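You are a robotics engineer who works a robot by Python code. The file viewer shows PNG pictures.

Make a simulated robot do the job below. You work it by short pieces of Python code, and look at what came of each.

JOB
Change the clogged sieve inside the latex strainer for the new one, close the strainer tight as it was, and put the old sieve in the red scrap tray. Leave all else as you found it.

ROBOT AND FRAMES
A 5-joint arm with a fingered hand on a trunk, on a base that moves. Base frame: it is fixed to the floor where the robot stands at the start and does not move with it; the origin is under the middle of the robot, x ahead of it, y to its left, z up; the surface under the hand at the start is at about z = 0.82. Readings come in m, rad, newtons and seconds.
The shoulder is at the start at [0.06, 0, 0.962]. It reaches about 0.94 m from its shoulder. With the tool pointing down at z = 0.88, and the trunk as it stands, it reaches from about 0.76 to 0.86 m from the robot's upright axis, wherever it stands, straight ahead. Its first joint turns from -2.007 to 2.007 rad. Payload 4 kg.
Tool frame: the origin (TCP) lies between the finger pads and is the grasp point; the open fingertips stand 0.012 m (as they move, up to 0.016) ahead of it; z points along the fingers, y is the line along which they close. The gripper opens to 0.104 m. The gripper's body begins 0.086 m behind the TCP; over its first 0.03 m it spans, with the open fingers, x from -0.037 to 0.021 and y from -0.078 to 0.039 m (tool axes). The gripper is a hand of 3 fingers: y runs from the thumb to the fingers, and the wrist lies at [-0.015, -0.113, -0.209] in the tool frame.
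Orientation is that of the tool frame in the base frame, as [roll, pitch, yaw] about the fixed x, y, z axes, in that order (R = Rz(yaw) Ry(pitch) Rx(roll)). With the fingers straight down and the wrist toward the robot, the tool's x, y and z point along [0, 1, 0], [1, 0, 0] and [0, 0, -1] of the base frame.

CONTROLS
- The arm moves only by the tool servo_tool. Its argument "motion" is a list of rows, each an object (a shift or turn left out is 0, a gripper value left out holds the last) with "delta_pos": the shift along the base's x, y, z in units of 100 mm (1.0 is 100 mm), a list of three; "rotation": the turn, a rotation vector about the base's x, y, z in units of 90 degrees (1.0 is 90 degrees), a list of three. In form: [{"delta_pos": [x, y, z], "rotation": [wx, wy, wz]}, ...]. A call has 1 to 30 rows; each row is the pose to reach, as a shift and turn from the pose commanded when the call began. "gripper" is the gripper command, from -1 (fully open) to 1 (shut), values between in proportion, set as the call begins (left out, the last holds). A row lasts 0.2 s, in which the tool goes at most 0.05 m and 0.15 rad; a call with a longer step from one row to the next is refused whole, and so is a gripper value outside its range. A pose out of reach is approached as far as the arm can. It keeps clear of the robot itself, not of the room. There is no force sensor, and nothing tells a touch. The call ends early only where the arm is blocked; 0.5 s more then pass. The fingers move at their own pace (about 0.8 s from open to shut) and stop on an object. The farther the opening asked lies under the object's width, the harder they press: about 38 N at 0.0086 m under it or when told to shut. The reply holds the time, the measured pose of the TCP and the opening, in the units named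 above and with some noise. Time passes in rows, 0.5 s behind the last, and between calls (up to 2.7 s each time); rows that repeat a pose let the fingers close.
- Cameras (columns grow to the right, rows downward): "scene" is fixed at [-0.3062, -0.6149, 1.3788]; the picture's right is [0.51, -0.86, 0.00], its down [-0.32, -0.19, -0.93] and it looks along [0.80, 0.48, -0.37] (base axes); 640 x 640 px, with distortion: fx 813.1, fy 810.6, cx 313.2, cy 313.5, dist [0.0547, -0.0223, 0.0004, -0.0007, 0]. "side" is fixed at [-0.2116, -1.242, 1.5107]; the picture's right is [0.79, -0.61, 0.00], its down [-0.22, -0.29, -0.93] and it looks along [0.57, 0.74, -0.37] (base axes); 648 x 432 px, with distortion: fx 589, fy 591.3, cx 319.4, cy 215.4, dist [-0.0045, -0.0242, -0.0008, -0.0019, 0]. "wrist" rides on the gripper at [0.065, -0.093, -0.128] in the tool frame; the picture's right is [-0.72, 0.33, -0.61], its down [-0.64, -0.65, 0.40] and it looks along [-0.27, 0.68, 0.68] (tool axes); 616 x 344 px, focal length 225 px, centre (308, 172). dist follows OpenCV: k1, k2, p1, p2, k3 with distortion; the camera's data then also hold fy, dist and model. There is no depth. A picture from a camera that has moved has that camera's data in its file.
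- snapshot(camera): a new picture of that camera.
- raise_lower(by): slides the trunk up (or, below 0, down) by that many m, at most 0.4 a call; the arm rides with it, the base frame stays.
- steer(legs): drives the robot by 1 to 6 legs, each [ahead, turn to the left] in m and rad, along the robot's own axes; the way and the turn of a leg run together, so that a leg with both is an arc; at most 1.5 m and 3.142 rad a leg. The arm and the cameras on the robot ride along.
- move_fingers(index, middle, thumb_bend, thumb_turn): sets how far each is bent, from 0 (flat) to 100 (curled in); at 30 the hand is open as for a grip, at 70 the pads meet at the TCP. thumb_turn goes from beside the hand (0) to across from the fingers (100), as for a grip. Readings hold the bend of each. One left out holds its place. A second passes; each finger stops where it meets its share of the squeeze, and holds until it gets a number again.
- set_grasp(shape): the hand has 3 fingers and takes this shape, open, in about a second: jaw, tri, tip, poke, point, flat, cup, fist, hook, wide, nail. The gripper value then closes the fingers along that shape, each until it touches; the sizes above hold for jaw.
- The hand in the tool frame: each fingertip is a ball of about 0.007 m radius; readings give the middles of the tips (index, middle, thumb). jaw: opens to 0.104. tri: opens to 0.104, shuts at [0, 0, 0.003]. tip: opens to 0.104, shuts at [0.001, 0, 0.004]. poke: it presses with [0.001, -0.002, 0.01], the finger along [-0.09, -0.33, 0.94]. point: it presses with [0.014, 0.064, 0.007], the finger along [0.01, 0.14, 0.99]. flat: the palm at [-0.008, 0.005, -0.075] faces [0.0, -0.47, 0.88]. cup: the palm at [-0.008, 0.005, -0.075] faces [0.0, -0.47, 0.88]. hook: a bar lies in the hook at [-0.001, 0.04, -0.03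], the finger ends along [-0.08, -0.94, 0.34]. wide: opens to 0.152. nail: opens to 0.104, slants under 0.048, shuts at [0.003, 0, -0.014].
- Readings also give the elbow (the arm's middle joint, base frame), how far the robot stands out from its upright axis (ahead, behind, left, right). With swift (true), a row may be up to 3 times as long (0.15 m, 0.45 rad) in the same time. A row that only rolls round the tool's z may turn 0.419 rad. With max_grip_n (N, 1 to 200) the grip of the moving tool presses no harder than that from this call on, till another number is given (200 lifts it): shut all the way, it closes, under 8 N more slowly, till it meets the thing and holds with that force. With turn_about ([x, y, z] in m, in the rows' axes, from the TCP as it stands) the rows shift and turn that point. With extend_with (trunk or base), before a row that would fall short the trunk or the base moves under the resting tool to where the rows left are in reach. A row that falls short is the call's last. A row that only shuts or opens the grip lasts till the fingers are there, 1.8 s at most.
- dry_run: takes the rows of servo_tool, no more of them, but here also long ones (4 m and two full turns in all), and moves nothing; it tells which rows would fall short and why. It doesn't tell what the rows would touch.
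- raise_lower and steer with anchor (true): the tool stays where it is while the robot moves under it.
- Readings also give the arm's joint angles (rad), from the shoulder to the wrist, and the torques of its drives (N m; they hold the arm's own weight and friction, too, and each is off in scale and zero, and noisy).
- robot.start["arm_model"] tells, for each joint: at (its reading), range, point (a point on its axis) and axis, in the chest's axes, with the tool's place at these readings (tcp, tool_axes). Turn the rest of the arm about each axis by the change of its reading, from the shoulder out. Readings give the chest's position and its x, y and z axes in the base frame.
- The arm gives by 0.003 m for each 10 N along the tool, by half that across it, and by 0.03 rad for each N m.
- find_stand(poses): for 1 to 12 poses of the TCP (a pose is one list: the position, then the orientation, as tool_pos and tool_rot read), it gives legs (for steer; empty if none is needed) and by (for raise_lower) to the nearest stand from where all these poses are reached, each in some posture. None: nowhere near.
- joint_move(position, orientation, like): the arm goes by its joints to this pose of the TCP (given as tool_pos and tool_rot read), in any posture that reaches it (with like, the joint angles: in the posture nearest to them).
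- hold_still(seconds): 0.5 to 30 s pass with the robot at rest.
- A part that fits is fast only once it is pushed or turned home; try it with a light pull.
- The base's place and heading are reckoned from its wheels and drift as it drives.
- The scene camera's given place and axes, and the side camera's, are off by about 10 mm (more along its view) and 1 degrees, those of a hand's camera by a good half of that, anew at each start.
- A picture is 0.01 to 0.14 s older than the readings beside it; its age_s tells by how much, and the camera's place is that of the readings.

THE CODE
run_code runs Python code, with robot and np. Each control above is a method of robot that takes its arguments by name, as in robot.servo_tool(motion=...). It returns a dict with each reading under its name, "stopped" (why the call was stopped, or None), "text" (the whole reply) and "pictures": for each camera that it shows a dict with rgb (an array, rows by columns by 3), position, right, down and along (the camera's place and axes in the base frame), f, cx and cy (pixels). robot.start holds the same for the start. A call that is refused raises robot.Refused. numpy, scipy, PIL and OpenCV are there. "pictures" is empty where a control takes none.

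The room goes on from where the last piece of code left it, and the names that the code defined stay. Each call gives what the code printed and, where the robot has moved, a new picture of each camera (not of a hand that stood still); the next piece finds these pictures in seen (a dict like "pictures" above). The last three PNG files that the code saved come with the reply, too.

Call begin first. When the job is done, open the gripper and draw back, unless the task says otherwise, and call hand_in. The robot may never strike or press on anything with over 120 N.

Request:
begin()

```text
The code runs in /workdir/runs/start0.
time: 0.0
tool_pos: [0.5579, 0.3744, 1.019]
tool_rot: [-3.141, -0.009, 2.178]
opening: 0.1032
shape: jaw
bend: [30.0, 30.0, 30.0, 97.0]
fingertips: [[0.006, 0.0582, 0.0024], [-0.0109, 0.0591, 0.004], [0.0004, -0.0591, 0.0017]]
joint angles: [-0.62, 0.361, 0.0, 1.419, 0.0, 0.714, 0.016]
joint torques: [1.4, -14.9, 0.37, -8.33, 0.04, -0.48, 0.17]
elbow: [0.1873, 0.0931, 1.2677]
trunk travel left (down, up): [-0.475, 0.515]
robot x, y, heading: [0.0033, 0.0021, -0.0]
stands out: [0.633, 0.286, 0.424, 0.326]
chest position: [0.0001, 0.0014, 0.9614]
chest axes: [[1.0, 0.0, 0.0], [0.0, 1.0, -0.0002], [0.0, 0.0002, 1.0]]
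at 0 s; pictures: scene, wrist, side
```

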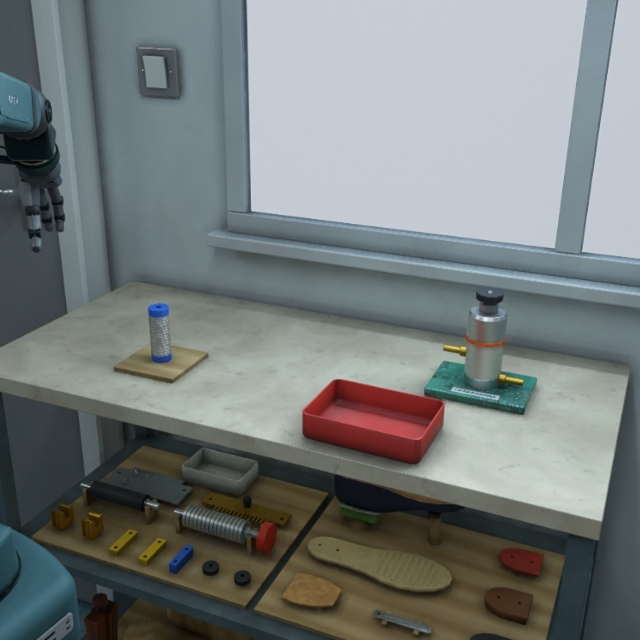

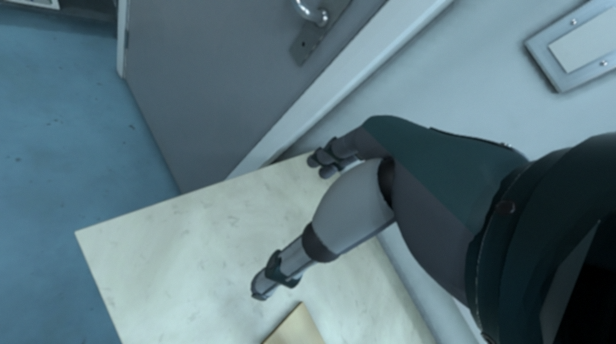

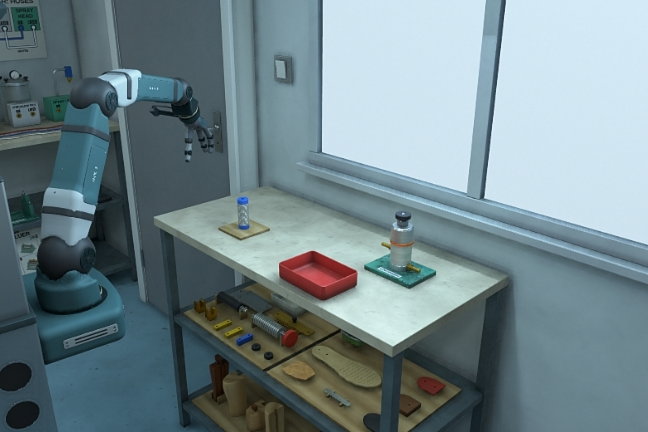

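```python
from PIL import Image
import cv2
print(robot.start.keys())
print(robot.start['arm_model'])
for k,v in robot.start['pictures'].items():
    print(k,{a:b for a,b in v.items() if a!='rgb'})
P=robot.start['pictures']
def crop(p,box,s,name):
    im=Image.fromarray(p['rgb'] if isinstance(p,dict) else p).crop(box)
    im=im.resize((im.width*s,im.height*s),Image.BICUBIC); im.save(name)
crop(P['scene'],(410,270,560,430),6,'a.png')
crop(P['scene'],(100,280,230,400),6,'b.png')
crop(P['side'],(350,195,450,295),9,'c.png')
```

```text
dict_keys(['stopped', 'text', 'time', 'tool_pos', 'tool_rot', 'opening', 'shape', 'bend', 'fingertips', 'joint angles', 'joint torques', 'elbow', 'trunk travel left (down, up)', 'robot x, y, heading', 'stands out', 'chest position', 'chest axes', 'pictures', 'arm_model'])
{'at': [-0.61872, 0.36181, 0.0, 1.41965, 0.0, 0.71436, 0.01518], 'range': [[-1.95477, 1.95477], [-0.31416, 2.70526], [0.0, 0.0], [0.03491, 2.56563], [0.0, 0.0], [-2.00713, 2.00713], [-3.00197, 3.00197]], 'point': [[0.06, -0.0001, -0.0999], [0.06, -0.0002, 0.0001], [0.0893, 0.0207, 0.0953], [0.1863, 0.0898, 0.3042], [0.2831, 0.1587, 0.3171], [0.4752, 0.2955, 0.2667], [0.5095, 0.3199, 0.2108]], 'axis': [[0.0, 0.0002, -1.0], [-0.5801, 0.8146, 0.0001], [0.0, 0.0, 0.0], [-0.5801, 0.8146, 0.0001], [0.0, 0.0, 0.0], [-0.5801, 0.8146, 0.0001], [0.4903, 0.3492, -0.7986]], 'slides': [False, False, False, False, False, False, False], 'tcp': [0.5587, 0.3742, 0.0576], 'tool_axes': [[-0.5701, 0.8215, 0.0093], [0.8216, 0.5701, 0.0001], [-0.0052, 0.0077, -1.0]]}
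scene {'position': array([-0.3062, -0.6149,  1.3788]), 'right': array([ 0.5146, -0.8574,  0.    ]), 'down': array([-0.3158, -0.1895, -0.9297]), 'along': array([ 0.7972,  0.4784, -0.3683]), 'f': 813.1, 'cx': 313.2, 'cy': 313.5, 'fy': 810.6, 'dist': array([ 0.0547, -0.0223,  0.0004, -0.0007,  0.    ]), 'model': 'radial', 'age_s': 0.094}
wrist {'position': array([0.4459, 0.3733, 1.1492]), 'right': array([ 0.6824, -0.4103,  0.6049]), 'down': array([-0.1742, -0.895 , -0.4105]), 'along': array([ 0.7099,  0.1748, -0.6823]), 'f': 225.0, 'cx': 308.0, 'cy': 172.0, 'age_s': 0.016}
side {'position': array([-0.2116, -1.242 ,  1.5107]), 'right': array([ 0.7935, -0.6086,  0.    ]), 'down': array([-0.2245, -0.2927, -0.9295]), 'along': array([ 0.5656,  0.7375, -0.3689]), 'f': 589.0, 'cx': 319.4, 'cy': 215.4, 'fy': 591.3, 'dist': array([-0.0045, -0.0242, -0.0008, -0.0019,  0.    ]), 'model': 'radial', 'age_s': 0.066}
at 0 s; pictures: a.png, b.png, c.png
```

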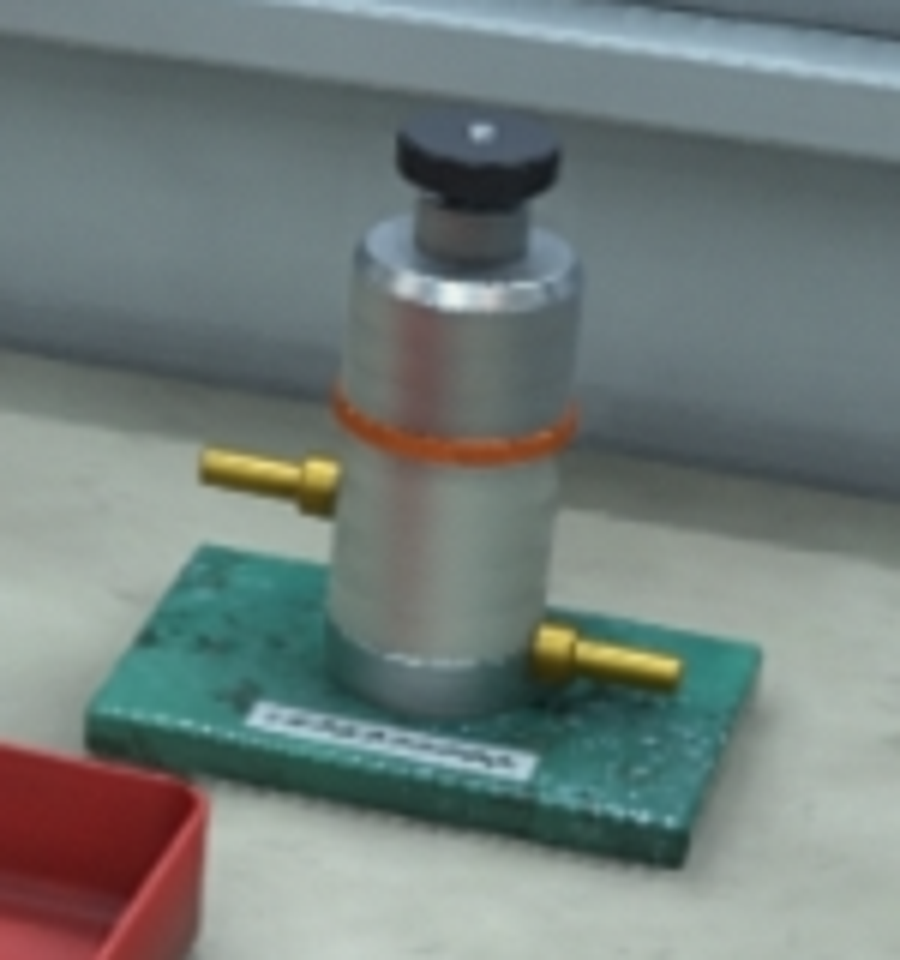

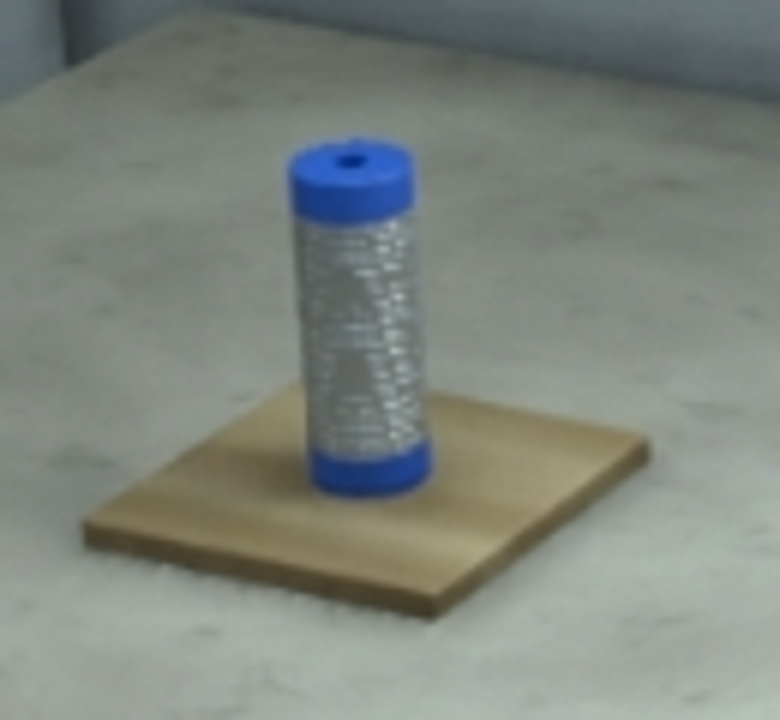

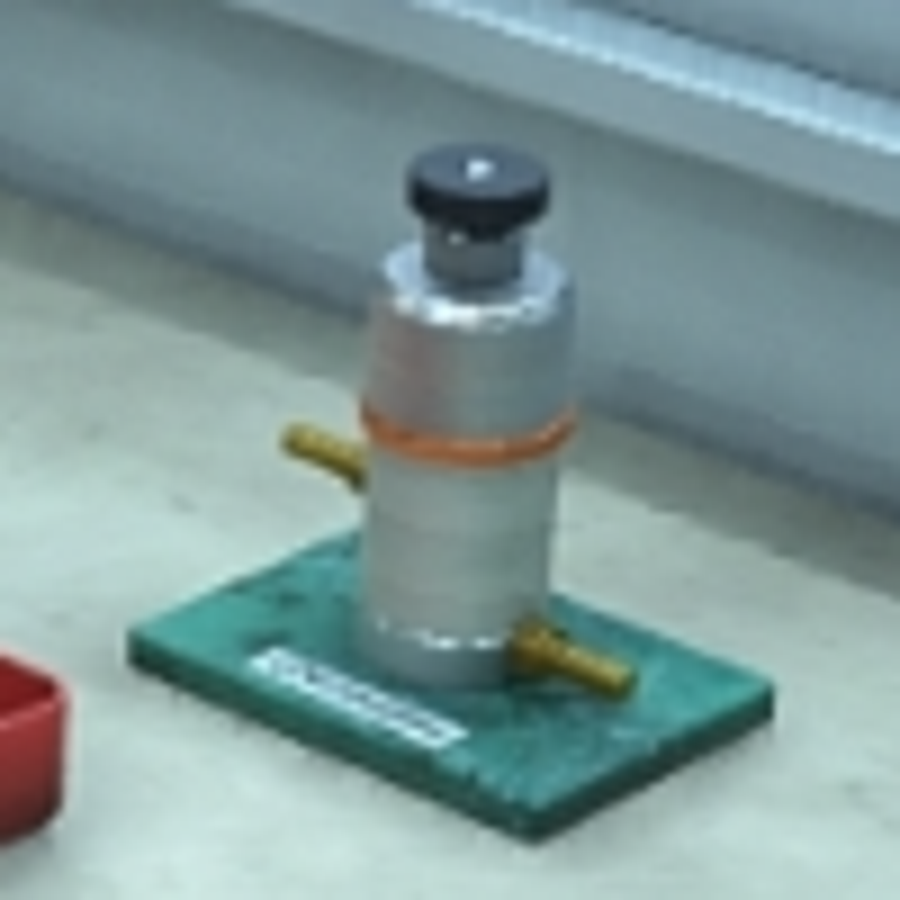

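```python
from scipy.spatial.transform import Rotation as Rot
from scipy.optimize import least_squares
np.set_printoptions(precision=4,suppress=True,linewidth=150)
def Kd(p):
    K=np.array([[p['f'],0,p['cx']],[0,p.get('fy',p['f']),p['cy']],[0,0,1.]])
    return K,np.array(p.get('dist',np.zeros(5)),float)
def ray(p,uv):
    K,d=Kd(p); x=cv2.undistortPoints(np.array([[uv]],float),K,d)[0,0]
    v=x[0]*np.array(p['right'])+x[1]*np.array(p['down'])+np.array(p['along'])
    return np.array(p['position']),v/np.linalg.norm(v)
def proj(p,X):
    K,d=Kd(p); X=np.atleast_2d(X)-np.array(p['position'])
    C=X@np.array([p['right'],p['down'],p['along']]).T
    return cv2.projectPoints(C.astype(float),np.zeros(3),np.zeros(3),K,d)[0][:,0]
def tri(obs):
    A=np.zeros((3,3));b=np.zeros(3)
    for p,uv in obs:
        o,v=ray(p,uv);M=np.eye(3)-np.outer(v,v);A+=M;b+=M@o
    X=np.linalg.solve(A,b)
    return X,[np.round(proj(p,X)[0]-uv,1) for p,uv in obs]
def onz(p,uv,z):
    o,v=ray(p,uv);return o+v*(z-o[2])/v[2]
S,D=P['scene'],P['side']
print('nut top',tri([(S,(410+481/6,270+132/6)),(D,(350+479/9,195+168/9))]))
print('plate corner',tri([(S,(410+688/6,270+832/6)),(D,(350+533/9,195+815/9))]))
print('plate corner',tri([(S,(410+88/6,270+715/6)),(D,(350+130/9,195+635/9))]))
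print('plate corner',tri([(S,(410+762/6,270+650/6)),(D,(350+773/9,195+688/9))]))
print('sieve top',tri([(S,(100+351/6,280+161/6)),(D,(242.5,199))]))
print('table FR',tri([(S,(602,521)),(D,(392,347))]))
print('table BR',tri([(S,(630,367)),(D,(509,275))]))
print('table BL',tri([(S,(133,282)),(D,(268,186))]))
print('table FL',onz(D,(154,217),0.82))
for uv in [(303,411),(335,379),(444,401),(419,441)]: print('tray',onz(S,uv,0.86))
AM=robot.start['arm_model']
def fk_chest(q):
    T=np.eye(4)
    for i in range(7):
        ax=np.array(AM['axis'][i]); 
        if np.linalg.norm(ax)<.5: continue
        ax=ax/np.linalg.norm(ax); pt=np.array(AM['point'][i])
        R=Rot.from_rotvec(ax*(q[i]-AM['at'][i])).as_matrix()
        M=np.eye(4);M[:3,:3]=R;M[:3,3]=pt-R@pt
        T=T@M
    R0=Rot.from_matrix(np.array(AM['tool_axes']).T).as_matrix()
    return T[:3,:3]@np.array(AM['tcp'])+T[:3,3],T[:3,:3]@R0
R0=np.array(AM['tool_axes']).T
print('J7 axis in tool',R0.T@np.array(AM['axis'][6]),R0.T@(np.array(AM['point'][6])-AM['tcp']))
print(fk_chest([0,0,0,0,0,0,0]))
```

```text
nut top (array([ 0.8234, -0.2491,  0.9542]), [array([0.1, 0.9]), array([ 0. , -0.5])])
plate corner (array([ 0.7733, -0.3326,  0.7992]), [array([0.1, 2.1]), array([ 0.2, -1.2])])
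plate corner (array([ 0.7575, -0.1794,  0.7988]), [array([0.1, 1.5]), array([ 0.1, -0.8])])
plate corner (array([ 0.8909, -0.3162,  0.7957]), [array([0.1, 1.9]), array([ 0.1, -1.1])])
sieve top (array([0.6321, 0.244 , 0.8947]), [array([0.2, 1.2]), array([ 0. , -0.6])])
table FR (array([ 0.5604, -0.4917,  0.7913]), [array([0.2, 3.6]), array([ 0.4, -1.9])])
table BR (array([ 1.0618, -0.427 ,  0.7751]), [array([0.1, 1.1]), array([ 0.1, -0.6])])
table BL (array([0.9561, 0.6099, 0.7722]), [array([0.2, 1.6]), array([-0. , -0.9])])
table FL [0.425  0.4452 0.82  ]
tray [ 0.5074 -0.1109  0.86  ]
tray [ 0.6129 -0.0999  0.86  ]
tray [ 0.6305 -0.2602  0.86  ]
tray [ 0.5156 -0.2746  0.86  ]
J7 axis in tool [-0.0001  0.6018  0.7987] [-0.0151 -0.0714 -0.1534]
(array([0.0953, 0.0149, 0.9295]), array([[-0.0002, -0.7987,  0.6018],
       [ 1.    , -0.0002,  0.    ],
       [ 0.0001,  0.6018,  0.7987]]))
at 0 s; pictures: none, as the robot has not moved
```

```python
LAST=robot.start
def Rm(r): return Rot.from_euler('xyz',r['tool_rot']).as_matrix()
def chest(r=None):
    r=r or LAST
    return np.array(r['chest position']),np.array(r['chest axes']).T
def fk(q,r=None):
    c,A=chest(r);p,R=fk_chest(q);return c+A@p,A@R
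def q7v(x): return [x[0],x[1],0,x[2],0,x[3],x[4]]
ESUM=AM['at'][1]+AM['at'][3]+AM['at'][5]   # pitch sum with tool z down
print(ESUM, fk(LAST['joint angles']),Rm(LAST))
ED=np.pi/2+np.arcsin(0.7987)
def ik(pos,psum=None,roll=0.,pt=(0,0,0),r=None):
    psum=ED if psum is None else psum
    def f(x):
        p,R=fk(q7v([x[0],x[1],x[2],psum-x[1]-x[2],roll]),r);return p+R@np.array(pt)-pos
    s=least_squares(f,[-np.arctan2(pos[1],pos[0]),0.6,1.3],xtol=1e-12,ftol=1e-12)
    x=s.x;q=q7v([x[0],x[1],x[2],psum-x[1]-x[2],roll])
    return np.array(q),np.linalg.norm(s.fun)
for pos in [(0.8,-0.25,0.98),(0.8,-0.25,1.1),(0.8,-0.25,0.9),(0.62,0.24,0.9),(0.57,-0.18,0.88),(0.7,0,1.05)]:
    q,e=ik(np.array(pos));print(pos,q,round(e,4),fk(q)[1][:,2])
    q,e=ik(np.array(pos),np.pi);print('   J7 vertical',q,round(e,4))
def row(p,R,p0,R0):
    return {'delta_pos':list(map(float,(p-p0)/0.1)),'rotation':list(map(float,Rot.from_matrix(R@R0.T).as_rotvec()/(np.pi/2)))}
for pos in [(0.8,-0.25,0.98),(0.8,-0.25,1.1),(0.62,0.24,0.9),(0.57,-0.18,0.88)]:
    q,e=ik(np.array(pos));p,R=fk(q)
    print(pos,robot.dry_run(motion=[row(p,R,np.array(LAST['tool_pos']),Rm(LAST))])['text'])
```

```text
2.49582 (array([0.5585, 0.3764, 1.0198]), array([[-0.5706,  0.8212, -0.004 ],
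       [ 0.8212,  0.5706,  0.009 ],
       [ 0.0096,  0.0018, -1.    ]])) [[-0.5706  0.8212 -0.0056]
 [ 0.8212  0.5706  0.0071]
 [ 0.009  -0.0006 -1.    ]]
(0.8, -0.25, 0.98) [0.347  1.1322 0.     0.2151 0.     1.1486 0.    ] 0.0077 [-0.0001  0.     -1.    ]
   J7 vertical [0.3514 1.1594 0.     0.2151 0.     1.7671 0.    ] 0.1572
(0.8, -0.25, 1.1) [0.3481 0.9808 0.     0.2151 0.     1.3    0.    ] 0.055 [-0.0001  0.     -1.    ]
   J7 vertical [0.3527 1.0315 0.     0.2151 0.     1.895  0.    ] 0.2001
(0.8, -0.25, 0.9) [0.3468 1.0383 0.     0.616  0.     0.8417 0.    ] 0.0 [-0.0001  0.     -1.    ]
   J7 vertical [0.3508 1.2511 0.     0.2151 0.     1.6754 0.    ] 0.1369
(0.62, 0.24, 0.9) [-0.3781  0.4134  0.      1.6903  0.      0.3923  0.    ] 0.0 [-0.0001 -0.     -1.    ]
   J7 vertical [-0.3781  0.8908  0.      0.8142  0.      1.4366  0.    ] 0.0
(0.57, -0.18, 0.88) [0.3696 0.2668 0.     1.97   0.     0.2592 0.    ] 0.0 [-0.0001  0.     -1.    ]
   J7 vertical [0.3696 0.6405 0.     1.3073 0.     1.1937 0.    ] 0.0
(0.7, 0, 1.05) [0.0257 0.4104 0.     1.2611 0.     0.8244 0.    ] 0.0 [-0.0001 -0.     -1.    ]
   J7 vertical [0.0275 1.0135 0.     0.2151 0.     1.913  0.    ] 0.0508
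(0.8, -0.25, 0.98) every row is in reach
fingertips at the last pose, as now bent (base frame): [[0.85, -0.262, 0.975], [0.846, -0.278, 0.974], [0.738, -0.228, 0.976]]
(0.8, -0.25, 1.1) every row is in reach
fingertips at the last pose, as now bent (base frame): [[0.811, -0.249, 1.072], [0.806, -0.265, 1.071], [0.699, -0.214, 1.073]]
(0.62, 0.24, 0.9) every row is in reach
fingertips at the last pose, as now bent (base frame): [[0.673, 0.267, 0.897], [0.68, 0.251, 0.896], [0.566, 0.218, 0.898]]
(0.57, -0.18, 0.88) every row is in reach
fingertips at the last pose, as now bent (base frame): [[0.627, -0.195, 0.878], [0.622, -0.212, 0.877], [0.516, -0.159, 0.878]]
at 0 s; pictures: scene, wrist, side
```

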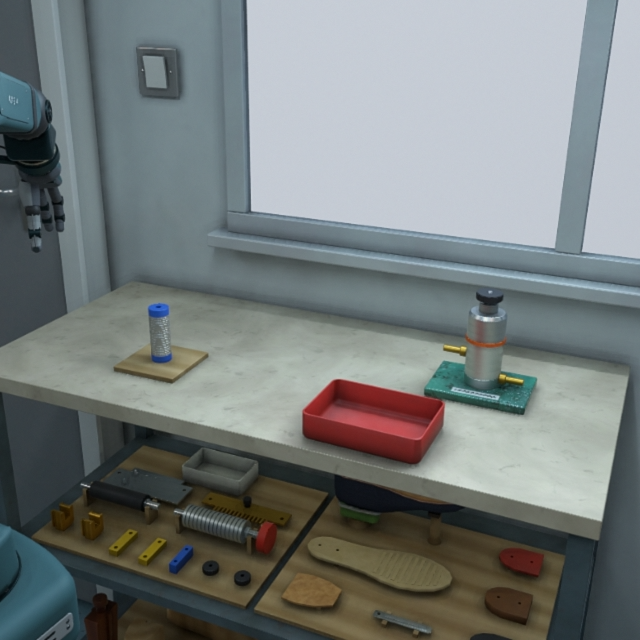

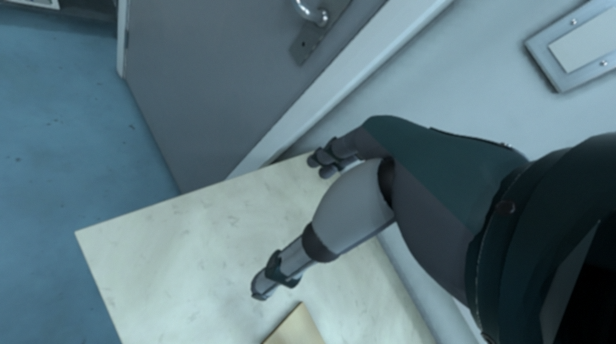

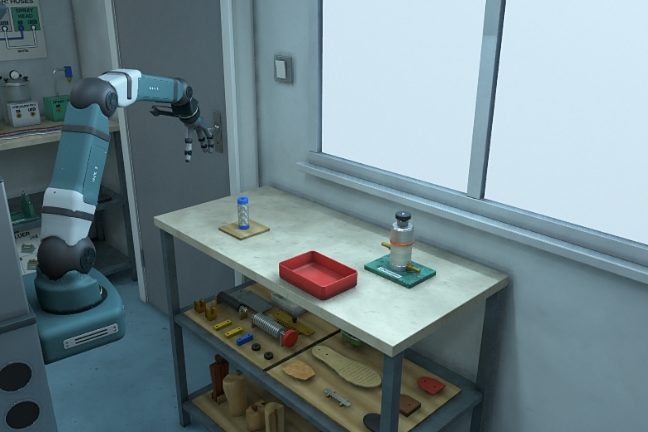

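```python
LOG=[]
CMD=[np.array(LAST['tool_pos']),Rm(LAST)]
def upd(r,sync=False):
    global LAST
    LAST=r
    if sync: CMD[0]=np.array(r['tool_pos']);CMD[1]=Rm(r)
    return r
def show(r=None):
    r=r or LAST
    print('t',r['time'],'stop',r['stopped'],'pos',r['tool_pos'],'rot',r['tool_rot'],'open',r['opening'],'bend',r['bend'],'\n   q',r['joint angles'],'tau',r['joint torques'],'chest',r['chest position'],
      '\n   err',np.array(r['tool_pos'])-CMD[0],Rot.from_matrix(Rm(r)@CMD[1].T).as_rotvec())
def send(poses,**kw):
    out=None
    for i in range(0,len(poses),30):
        ch=poses[i:i+30]
        out=robot.servo_tool(motion=[row(p,R,*CMD) for p,R in ch],**kw)
        CMD[0],CMD[1]=ch[-1][0].copy(),ch[-1][1].copy()
        upd(out)
        if out['stopped']:
            print('STOPPED',out['text']);upd(out,True);break
    return out
r=upd(robot.raise_lower(by=0.2),True);print(r['text'])
ST={'psum':sum(r['joint angles'][i] for i in (1,3,5)),'roll':r['joint angles'][6]}
def path(pos,psum=None,roll=0.,pt=(0,0,0),step=0.03,astep=0.1,hold=1):
    psum=ED if psum is None else psum
    p0=CMD[0]+CMD[1]@np.array(pt);pos=np.array(pos,float)
    n=int(np.ceil(max(np.linalg.norm(pos-p0)/step,(abs(psum-ST['psum'])+abs(roll-ST['roll']))/astep,1)))
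    out=[]
    for k in range(1,n+1):
        t=k/n
        q,e=ik(p0+(pos-p0)*t,ST['psum']+(psum-ST['psum'])*t,ST['roll']+(roll-ST['roll'])*t,pt)
        assert e<1e-3,('unreachable',e,t)
        out.append(fk(q))
    return out+[out[-1]]*hold
def go(pos,psum=None,roll=0.,pt=(0,0,0),step=0.03,astep=0.1,hold=1,**kw):
    ps=path(pos,psum,roll,pt,step,astep,hold)
    r=send(ps,**kw)
    if r['stopped']:
        ST['psum']=sum(r['joint angles'][i] for i in (1,3,5));ST['roll']=r['joint angles'][6]
    else: ST['psum']=ED if psum is None else psum;ST['roll']=roll
    return r
r=go((0.66,0.0,1.08));show();print(r['text'])
```

```text
time: 2.9
tool_pos: [0.5592, 0.3758, 1.2186]
tool_rot: [-3.141, -0.009, 2.178]
opening: 0.1032
shape: jaw
bend: [30.0, 30.0, 30.0, 97.0]
fingertips: [[0.006, 0.0582, 0.0024], [-0.0109, 0.0591, 0.004], [0.0004, -0.0591, 0.0017]]
joint angles: [-0.62, 0.365, 0.0, 1.415, 0.0, 0.716, 0.016]
joint torques: [1.68, -15.36, 0.44, -8.28, 0.03, -0.44, 0.16]
elbow: [0.1869, 0.0896, 1.4658]
trunk travel left (down, up): [-0.675, 0.315]
robot x, y, heading: [0.0033, 0.0021, -0.0]
stands out: [0.633, 0.286, 0.424, 0.326]
chest position: [-0.0002, 0.0006, 1.1615]
chest axes: [[1.0, 0.0, -0.0002], [0.0, 1.0, -0.0003], [0.0002, 0.0003, 1.0]]
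t 6.4 stop None pos [0.6609, -0.0024, 1.0808] rot [-3.138, 0.0, 1.545] open 0.1032 bend [30.0, 30.0, 30.0, 97.0] 
   q [0.028, 0.415, 0.0, 1.744, 0.0, 0.339, 0.0] tau [2.01, -15.32, 0.28, -7.15, 0.18, -0.57, 0.13] chest [-0.0003, 0.0002, 1.1615] 
   err [ 0.0009 -0.0024  0.0008] [0.0002 0.0033 0.0002]
time: 6.4
tool_pos: [0.6609, -0.0024, 1.0808]
tool_rot: [-3.138, 0.0, 1.545]
opening: 0.1032
shape: jaw
bend: [30.0, 30.0, 30.0, 97.0]
fingertips: [[0.006, 0.0582, 0.0024], [-0.0109, 0.0591, 0.004], [0.0004, -0.0591, 0.0017]]
joint angles: [0.028, 0.415, 0.0, 1.744, 0.0, 0.339, 0.0]
joint torques: [2.01, -15.32, 0.28, -7.15, 0.18, -0.57, 0.13]
elbow: [0.2315, -0.0048, 1.4581]
joints allow a turn about the tool's z of: [0.0, 0.0]
trunk travel left (down, up): [-0.675, 0.315]
robot x, y, heading: [0.0033, 0.0021, -0.0]
stands out: [0.736, 0.286, 0.326, 0.326]
chest position: [-0.0003, 0.0002, 1.1615]
chest axes: [[1.0, 0.0, -0.0001], [0.0, 1.0, 0.0], [0.0001, 0.0, 1.0]]
at 6 s; pictures: scene, wrist, side
```

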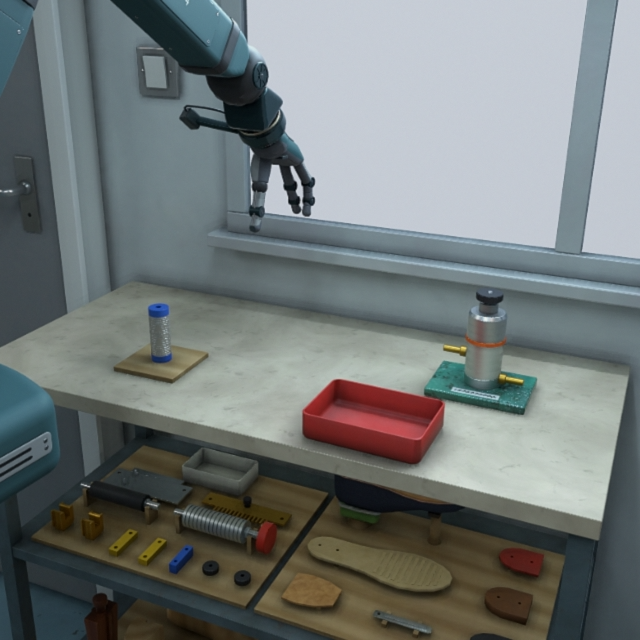

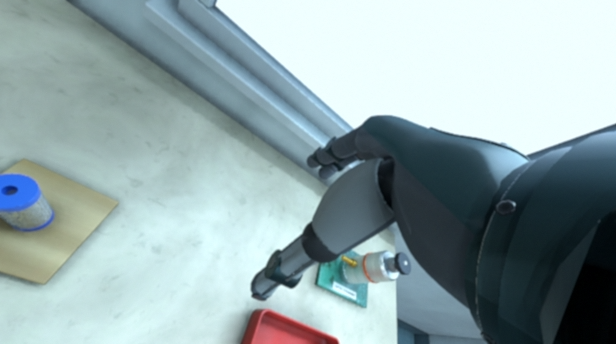

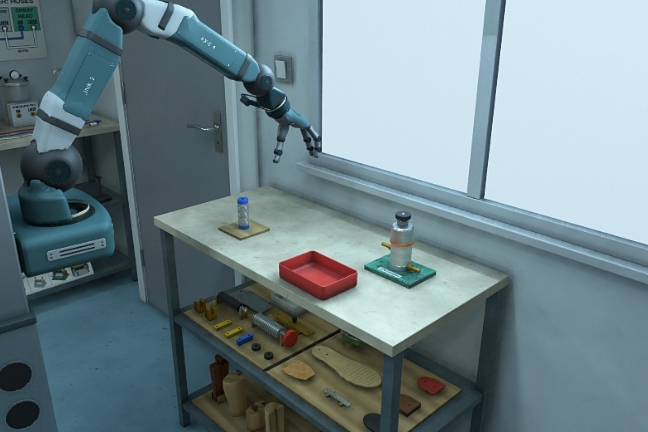

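```python
crop(seen['scene'],(170,60,340,250),5,'a.png')
FT={}
ims=[]
for b in [0,10,20,30,40,50,60,70]:
    r=upd(robot.move_fingers(index=b,middle=b,thumb_bend=b));print(b,r['bend'],r['fingertips'],r['opening']);FT[('both',b)]=r['fingertips']
    if b in (0,30,50,70): ims.append(robot.snapshot(camera='scene')['pictures']['scene']['rgb'][120:260,210:350])
for b in [80,90,100]:
    r=upd(robot.move_fingers(index=b,middle=b,thumb_bend=10));print('f',b,r['bend'],r['fingertips']);FT[('f',b)]=r['fingertips']
ims.append(robot.snapshot(camera='scene')['pictures']['scene']['rgb'][120:260,210:350])
r=upd(robot.move_fingers(index=10,middle=10,thumb_bend=10))
for b in [80,90,100]:
    r=upd(robot.move_fingers(index=10,middle=10,thumb_bend=b));print('t',b,r['bend'],r['fingertips']);FT[('t',b)]=r['fingertips']
ims.append(robot.snapshot(camera='scene')['pictures']['scene']['rgb'][120:260,210:350])
crop(np.vstack([np.hstack(ims[:3]),np.hstack(ims[3:])]),(0,0,420,280),3,'b.png')
```

```text
0 [9.0, 2.0, 5.0, 97.0] [[0.0102, 0.0846, -0.0128], [-0.0104, 0.1028, -0.0175], [-0.0016, -0.0762, -0.0052]] 0.1474
10 [10.0, 10.0, 17.0, 97.0] [[0.0088, 0.0843, -0.011], [-0.0113, 0.0924, -0.0073], [-0.0011, -0.0711, -0.0043]] 0.141
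20 [22.0, 20.0, 11.0, 100.0] [[0.007, 0.0689, -0.0018], [-0.0107, 0.0769, 0.0009], [0.0005, -0.0672, -0.002]] 0.121
30 [30.0, 30.0, 35.0, 97.0] [[0.0057, 0.0582, 0.0028], [-0.0111, 0.0604, 0.0039], [-0.0004, -0.0605, 0.0014]] 0.1033
40 [40.0, 40.0, 39.0, 97.0] [[0.0054, 0.0462, 0.0042], [-0.0107, 0.0465, 0.0037], [0.0033, -0.0467, 0.0036]] 0.0776
50 [50.0, 50.0, 48.0, 97.0] [[0.0057, 0.0338, 0.0034], [-0.0115, 0.0335, 0.0039], [0.0052, -0.0353, 0.0031]] 0.053
60 [60.0, 60.0, 60.0, 98.0] [[0.0056, 0.0196, 0.0045], [-0.011, 0.0199, 0.0036], [0.0057, -0.0216, 0.0027]] 0.0272
70 [69.0, 70.0, 69.0, 99.0] [[0.0061, 0.0078, 0.0042], [-0.0115, 0.007, 0.0038], [0.0053, -0.009, 0.0025]] 0.0013
f 80 [79.0, 80.0, 4.0, 99.0] [[0.0051, -0.0113, -0.0121], [-0.0092, -0.0099, -0.016], [-0.0007, -0.0745, -0.0044]]
f 90 [89.0, 90.0, 5.0, 100.0] [[0.0044, -0.0162, -0.0357], [-0.0098, -0.0136, -0.0394], [-0.0007, -0.0754, -0.006]]
f 100 [99.0, 100.0, 5.0, 100.0] [[0.0053, -0.0073, -0.0565], [-0.0087, -0.007, -0.0577], [-0.0007, -0.0754, -0.006]]
t 80 [33.0, 20.0, 81.0, 99.0] [[0.0081, 0.0611, -0.0045], [-0.0113, 0.077, -0.0033], [0.01, 0.0094, -0.0044]]
t 90 [9.0, 10.0, 100.0, 76.0] [[0.0098, 0.0862, -0.0134], [-0.0116, 0.093, -0.0072], [0.0095, 0.0225, -0.0138]]
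t 100 [9.0, 10.0, 100.0, 75.0] [[0.0098, 0.0862, -0.0134], [-0.0116, 0.093, -0.0072], [0.0083, 0.0275, -0.0181]]
at 22 s; pictures: scene, wrist, side, a.png, b.png
```

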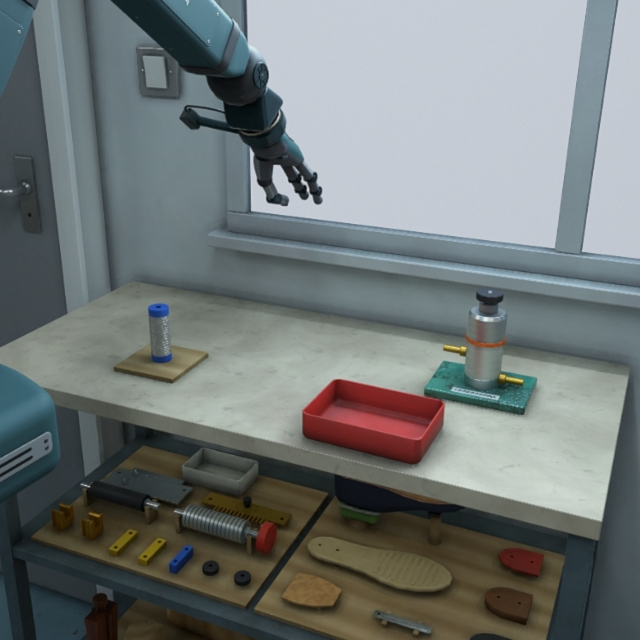

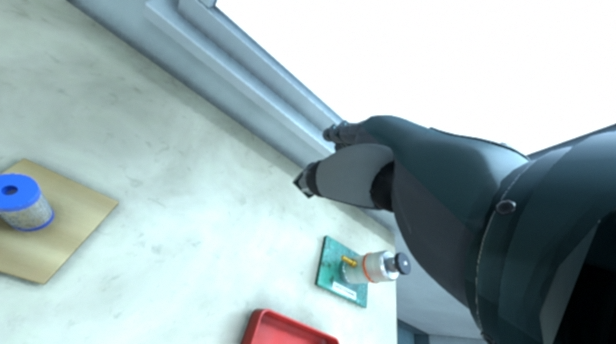

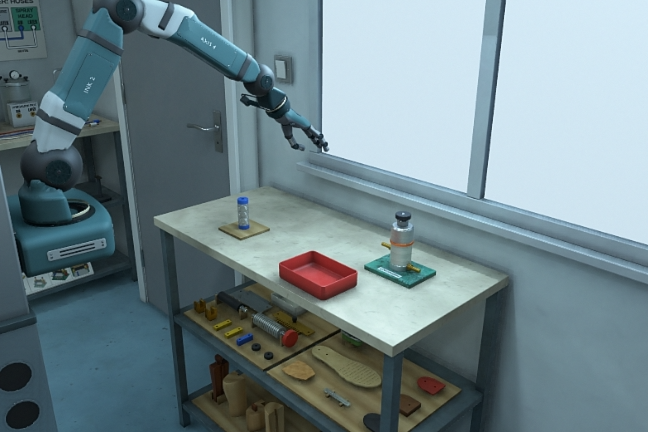

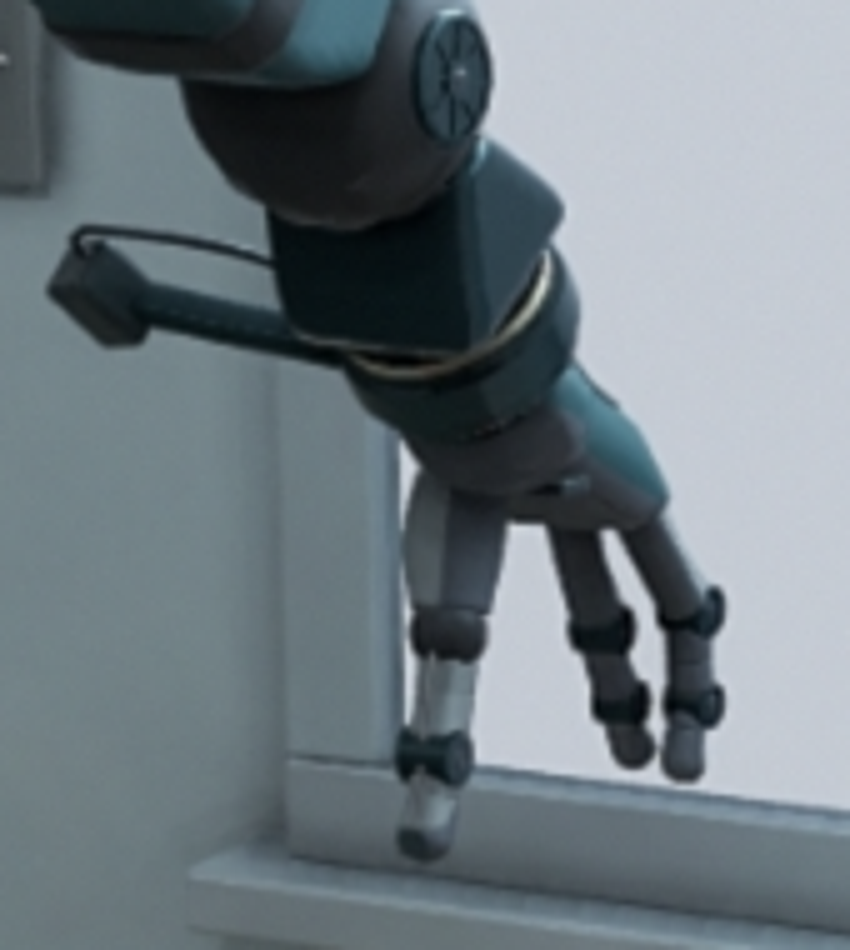

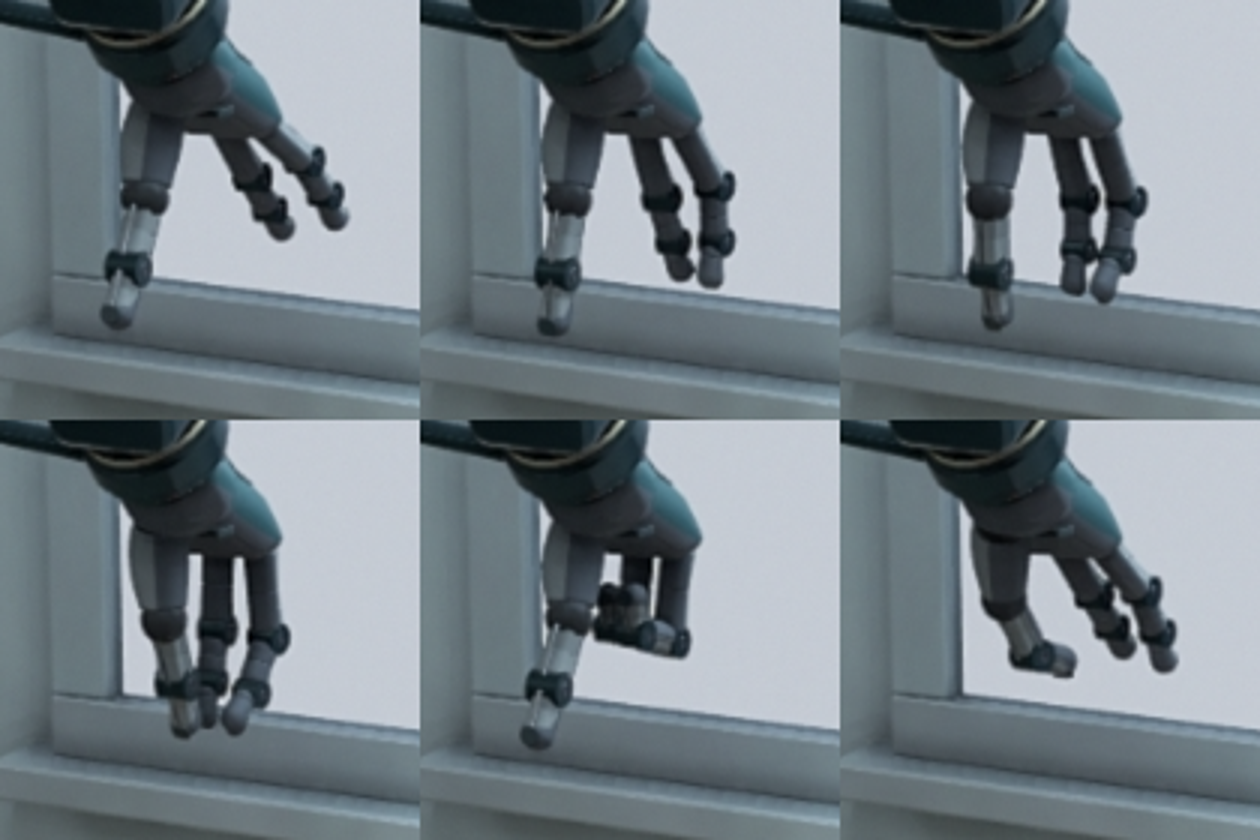

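```python
r=upd(robot.set_grasp(shape='jaw'));show()
CAL=[]
def snap(store=None):
    o={}
    for c in ('scene','side','wrist'):
        r=robot.snapshot(camera=c);o[c]=r['pictures'][c]
    o['r']=r
    if store is not None: store.append(o)
    return o
def tips(r): return np.array(r['tool_pos'])+np.array(r['fingertips'])@Rm(r).T
for pos in [(0.66,0,1.08),(0.55,-0.33,1.0),(0.76,-0.25,1.08),(0.78,0.05,0.95),(0.55,0.12,0.98)]:
    if pos[0]>0.77: go((0.78,0.05,1.08))
    if pos==(0.76,-0.25,1.08): go((0.55,-0.33,1.08))
    go(pos,hold=2);show();snap(CAL)
def sheet(obs,cam,half,s,name,ctr=None):
    ims=[]
    for o in obs:
        T=tips(o['r']);uv=proj(o[cam],T);c=np.round(uv.mean(0)).astype(int)
        im=Image.fromarray(o[cam]['rgb']).crop((c[0]-half,c[1]-half,c[0]+half,c[1]+half)).resize((2*half*s,2*half*s),Image.BICUBIC)
        a=np.array(im)
        for u in uv: cv2.circle(a,tuple(np.round((u-c+half+.5)*s).astype(int).tolist()),3,(255,0,0),-1)
        ims.append(a);print(cam,c-half,uv.round(1).tolist())
    while len(ims)%3: ims.append(ims[0]*0)
    Image.fromarray(np.vstack([np.hstack(ims[i:i+3]) for i in range(0,len(ims),3)])).save(name)
sheet(CAL,'scene',50,5,'a.png');sheet(CAL,'side',40,6,'b.png')
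Image.fromarray(np.vstack([np.hstack([CAL[1]['wrist']['rgb'],CAL[2]['wrist']['rgb']]),np.hstack([CAL[3]['wrist']['rgb'],CAL[4]['wrist']['rgb']])])).save('c.png')
```

```text
t 23.1 stop None pos [0.6608, -0.0024, 1.0809] rot [-3.14, 0.002, 1.545] open 0.1001 bend [30.0, 30.0, 19.0, 97.0] 
   q [0.028, 0.414, 0.0, 1.745, 0.0, 0.339, -0.002] tau [1.03, -15.27, 0.24, -7.23, 0.09, -0.57, 0.2] chest [-0.0003, 0.0003, 1.1615] 
   err [ 0.0008 -0.0024  0.0009] [-0.0019  0.0014  0.0002]
t 23.8 stop None pos [0.6608, -0.0024, 1.0809] rot [-3.14, 0.002, 1.545] open 0.1032 bend [30.0, 30.0, 29.0, 97.0] 
   q [0.028, 0.414, 0.0, 1.745, 0.0, 0.339, -0.002] tau [1.29, -15.24, -0.07, -7.74, 0.11, -0.48, 0.17] chest [-0.0003, 0.0003, 1.1615] 
   err [ 0.0008 -0.0024  0.0009] [-0.0021  0.0016 -0.0003]
t 26.8 stop None pos [0.5486, -0.3303, 1.0011] rot [3.137, 0.0, 0.951] open 0.1033 bend [30.0, 30.0, 29.0, 97.0] 
   q [0.62, 0.524, 0.0, 1.843, 0.0, 0.127, 0.0] tau [2.11, -16.39, 0.64, -6.43, 0.1, -0.59, 0.14] chest [-0.0004, 0.0004, 1.1615] 
   err [-0.0014 -0.0003  0.0011] [-0.0028 -0.0038 -0.0015]
t 30.1 stop None pos [0.759, -0.2501, 1.0809] rot [-3.14, -0.002, 1.204] open 0.1033 bend [30.0, 30.0, 29.0, 97.0] 
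   q [0.365, 0.85, 0.0, 1.016, 0.0, 0.634, 0.003] tau [1.36, -21.0, 0.25, -7.86, 0.06, -0.51, 0.24] chest [0.0, -0.0006, 1.1612] 
   err [-0.001  -0.0001  0.0009] [ 0.002   0.0004 -0.0048]
t 34.4 stop None pos [0.7799, 0.0479, 0.9511] rot [3.141, 0.003, 1.617] open 0.1033 bend [30.0, 30.0, 29.0, 97.0] 
   q [-0.045, 0.932, 0.0, 1.25, 0.0, 0.312, -0.002] tau [1.78, -20.85, 0.71, -6.98, 0.03, -0.46, 0.11] chest [0.0004, -0.0004, 1.1612] 
   err [-0.0001 -0.0021  0.0011] [-0.003  -0.0007 -0.0028]
t 36.8 stop None pos [0.5497, 0.1192, 0.9807] rot [3.138, 0.001, 1.778] open 0.1033 bend [30.0, 30.0, 29.0, 97.0] 
   q [-0.209, 0.377, 0.0, 2.173, 0.0, -0.056, 0.0] tau [1.35, -12.94, 0.47, -5.6, 0.0, -0.46, 0.17] chest [-0.0003, 0.0012, 1.1616] 
   err [-0.0003 -0.0008  0.0007] [-0.0003 -0.0038 -0.0041]
Traceback (most recent call last):
  File "code6", line 26, in <module>
    sheet(CAL,'scene',50,5,'a.png');sheet(CAL,'side',40,6,'b.png')
    ~~~~~^^^^^^^^^^^^^^^^^^^^^^^^^^
  File "code6", line 19, in sheet
    T=tips(o['r']);uv=proj(o[cam],T);c=np.round(uv.mean(0)).astype(int)
  File "code6", line 11, in tips
    def tips(r): return np.array(r['tool_pos'])+np.array(r['fingertips'])@Rm(r).T
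                                 ~^^^^^^^^^^^^
KeyError: 'tool_pos'
at 37 s; pictures: scene, wrist, side
```

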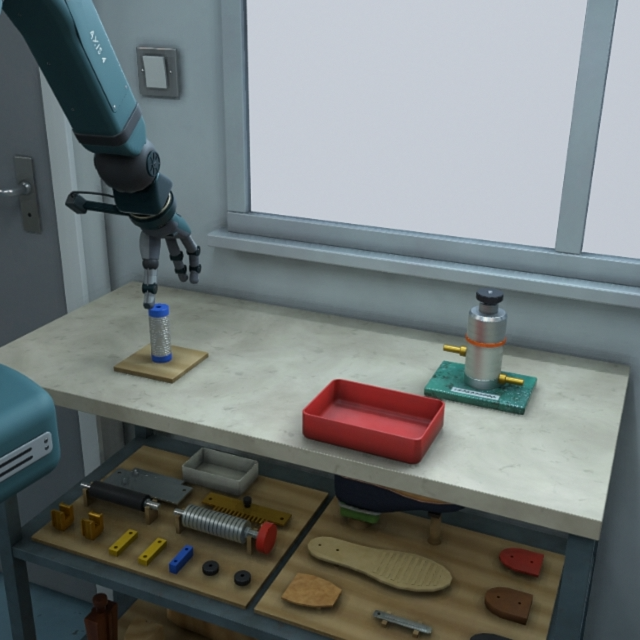

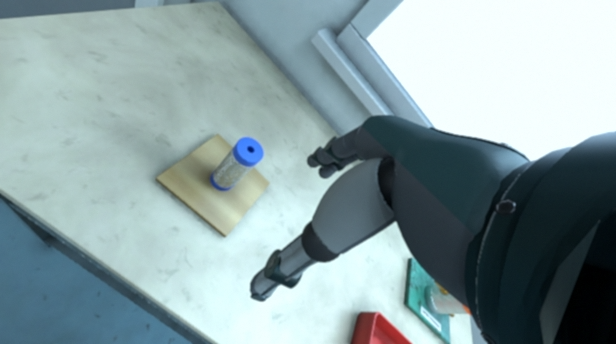

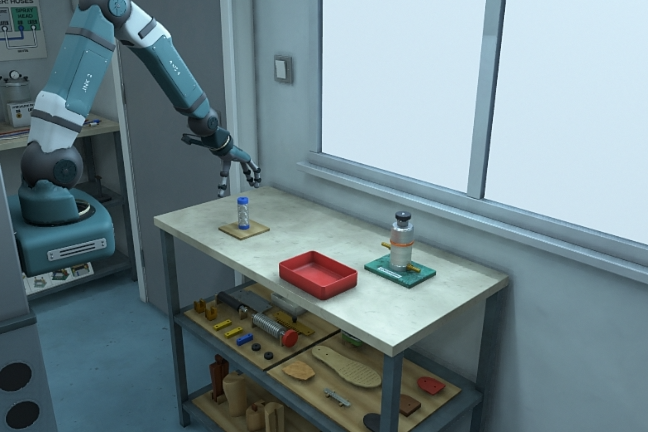

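```python
print(CAL[0]['r'].keys())
for o,(p,e) in zip(CAL,[([0.6608, -0.0024, 1.0809],[-3.14, 0.002, 1.545]),([0.5486, -0.3303, 1.0011],[3.137, 0.0, 0.951]),([0.759, -0.2501, 1.0809],[-3.14, -0.002, 1.204]),([0.7799, 0.0479, 0.9511],[3.141, 0.003, 1.617]),([0.5497, 0.1192, 0.9807],[3.138, 0.001, 1.778])]):
    o['r']={'tool_pos':p,'tool_rot':e,'fingertips':LAST['fingertips']}
def snap(store=None,cams=('scene','side','wrist')):
    o={}
    for c in cams:
        o[c]=robot.snapshot(camera=c)['pictures'][c]
    o['r']={k:v for k,v in LAST.items() if k!='pictures'}
    if store is not None: store.append(o)
    return o
print(LAST['fingertips'])
sheet(CAL,'scene',50,5,'a.png');sheet(CAL,'side',40,6,'b.png')
Image.fromarray(np.vstack([np.hstack([CAL[1]['wrist']['rgb'],CAL[2]['wrist']['rgb']]),np.hstack([CAL[3]['wrist']['rgb'],CAL[4]['wrist']['rgb']])])).save('c.png')
```

```text
dict_keys(['stopped', 'text', 'taken', 'pictures'])
[[0.0062, 0.0587, 0.0028], [-0.0108, 0.0597, 0.0039], [0.0002, -0.06, 0.0023]]
scene [252 163] [[312.3, 206.6], [322.3, 208.7], [270.0, 224.4]]
scene [444 287] [[517.9, 329.1], [527.4, 334.9], [435.7, 346.8]]
scene [442 172] [[506.4, 215.7], [516.3, 218.8], [452.4, 230.1]]
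scene [263 219] [[320.8, 262.0], [329.9, 263.9], [289.3, 282.5]]
scene [139 235] [[197.4, 275.3], [207.9, 277.0], [162.4, 301.9]]
side [262 115] [[312.7, 152.3], [316.6, 154.0], [276.8, 159.8]]
side [310 193] [[367.8, 231.5], [369.1, 235.1], [314.1, 233.4]]
side [355 131] [[408.4, 169.1], [411.7, 171.5], [364.4, 173.7]]
side [285 148] [[333.7, 184.1], [337.7, 185.8], [303.9, 193.1]]
side [204 147] [[252.3, 182.8], [256.7, 184.4], [221.6, 193.9]]
at 37 s; pictures: a.png, b.png, c.png
```

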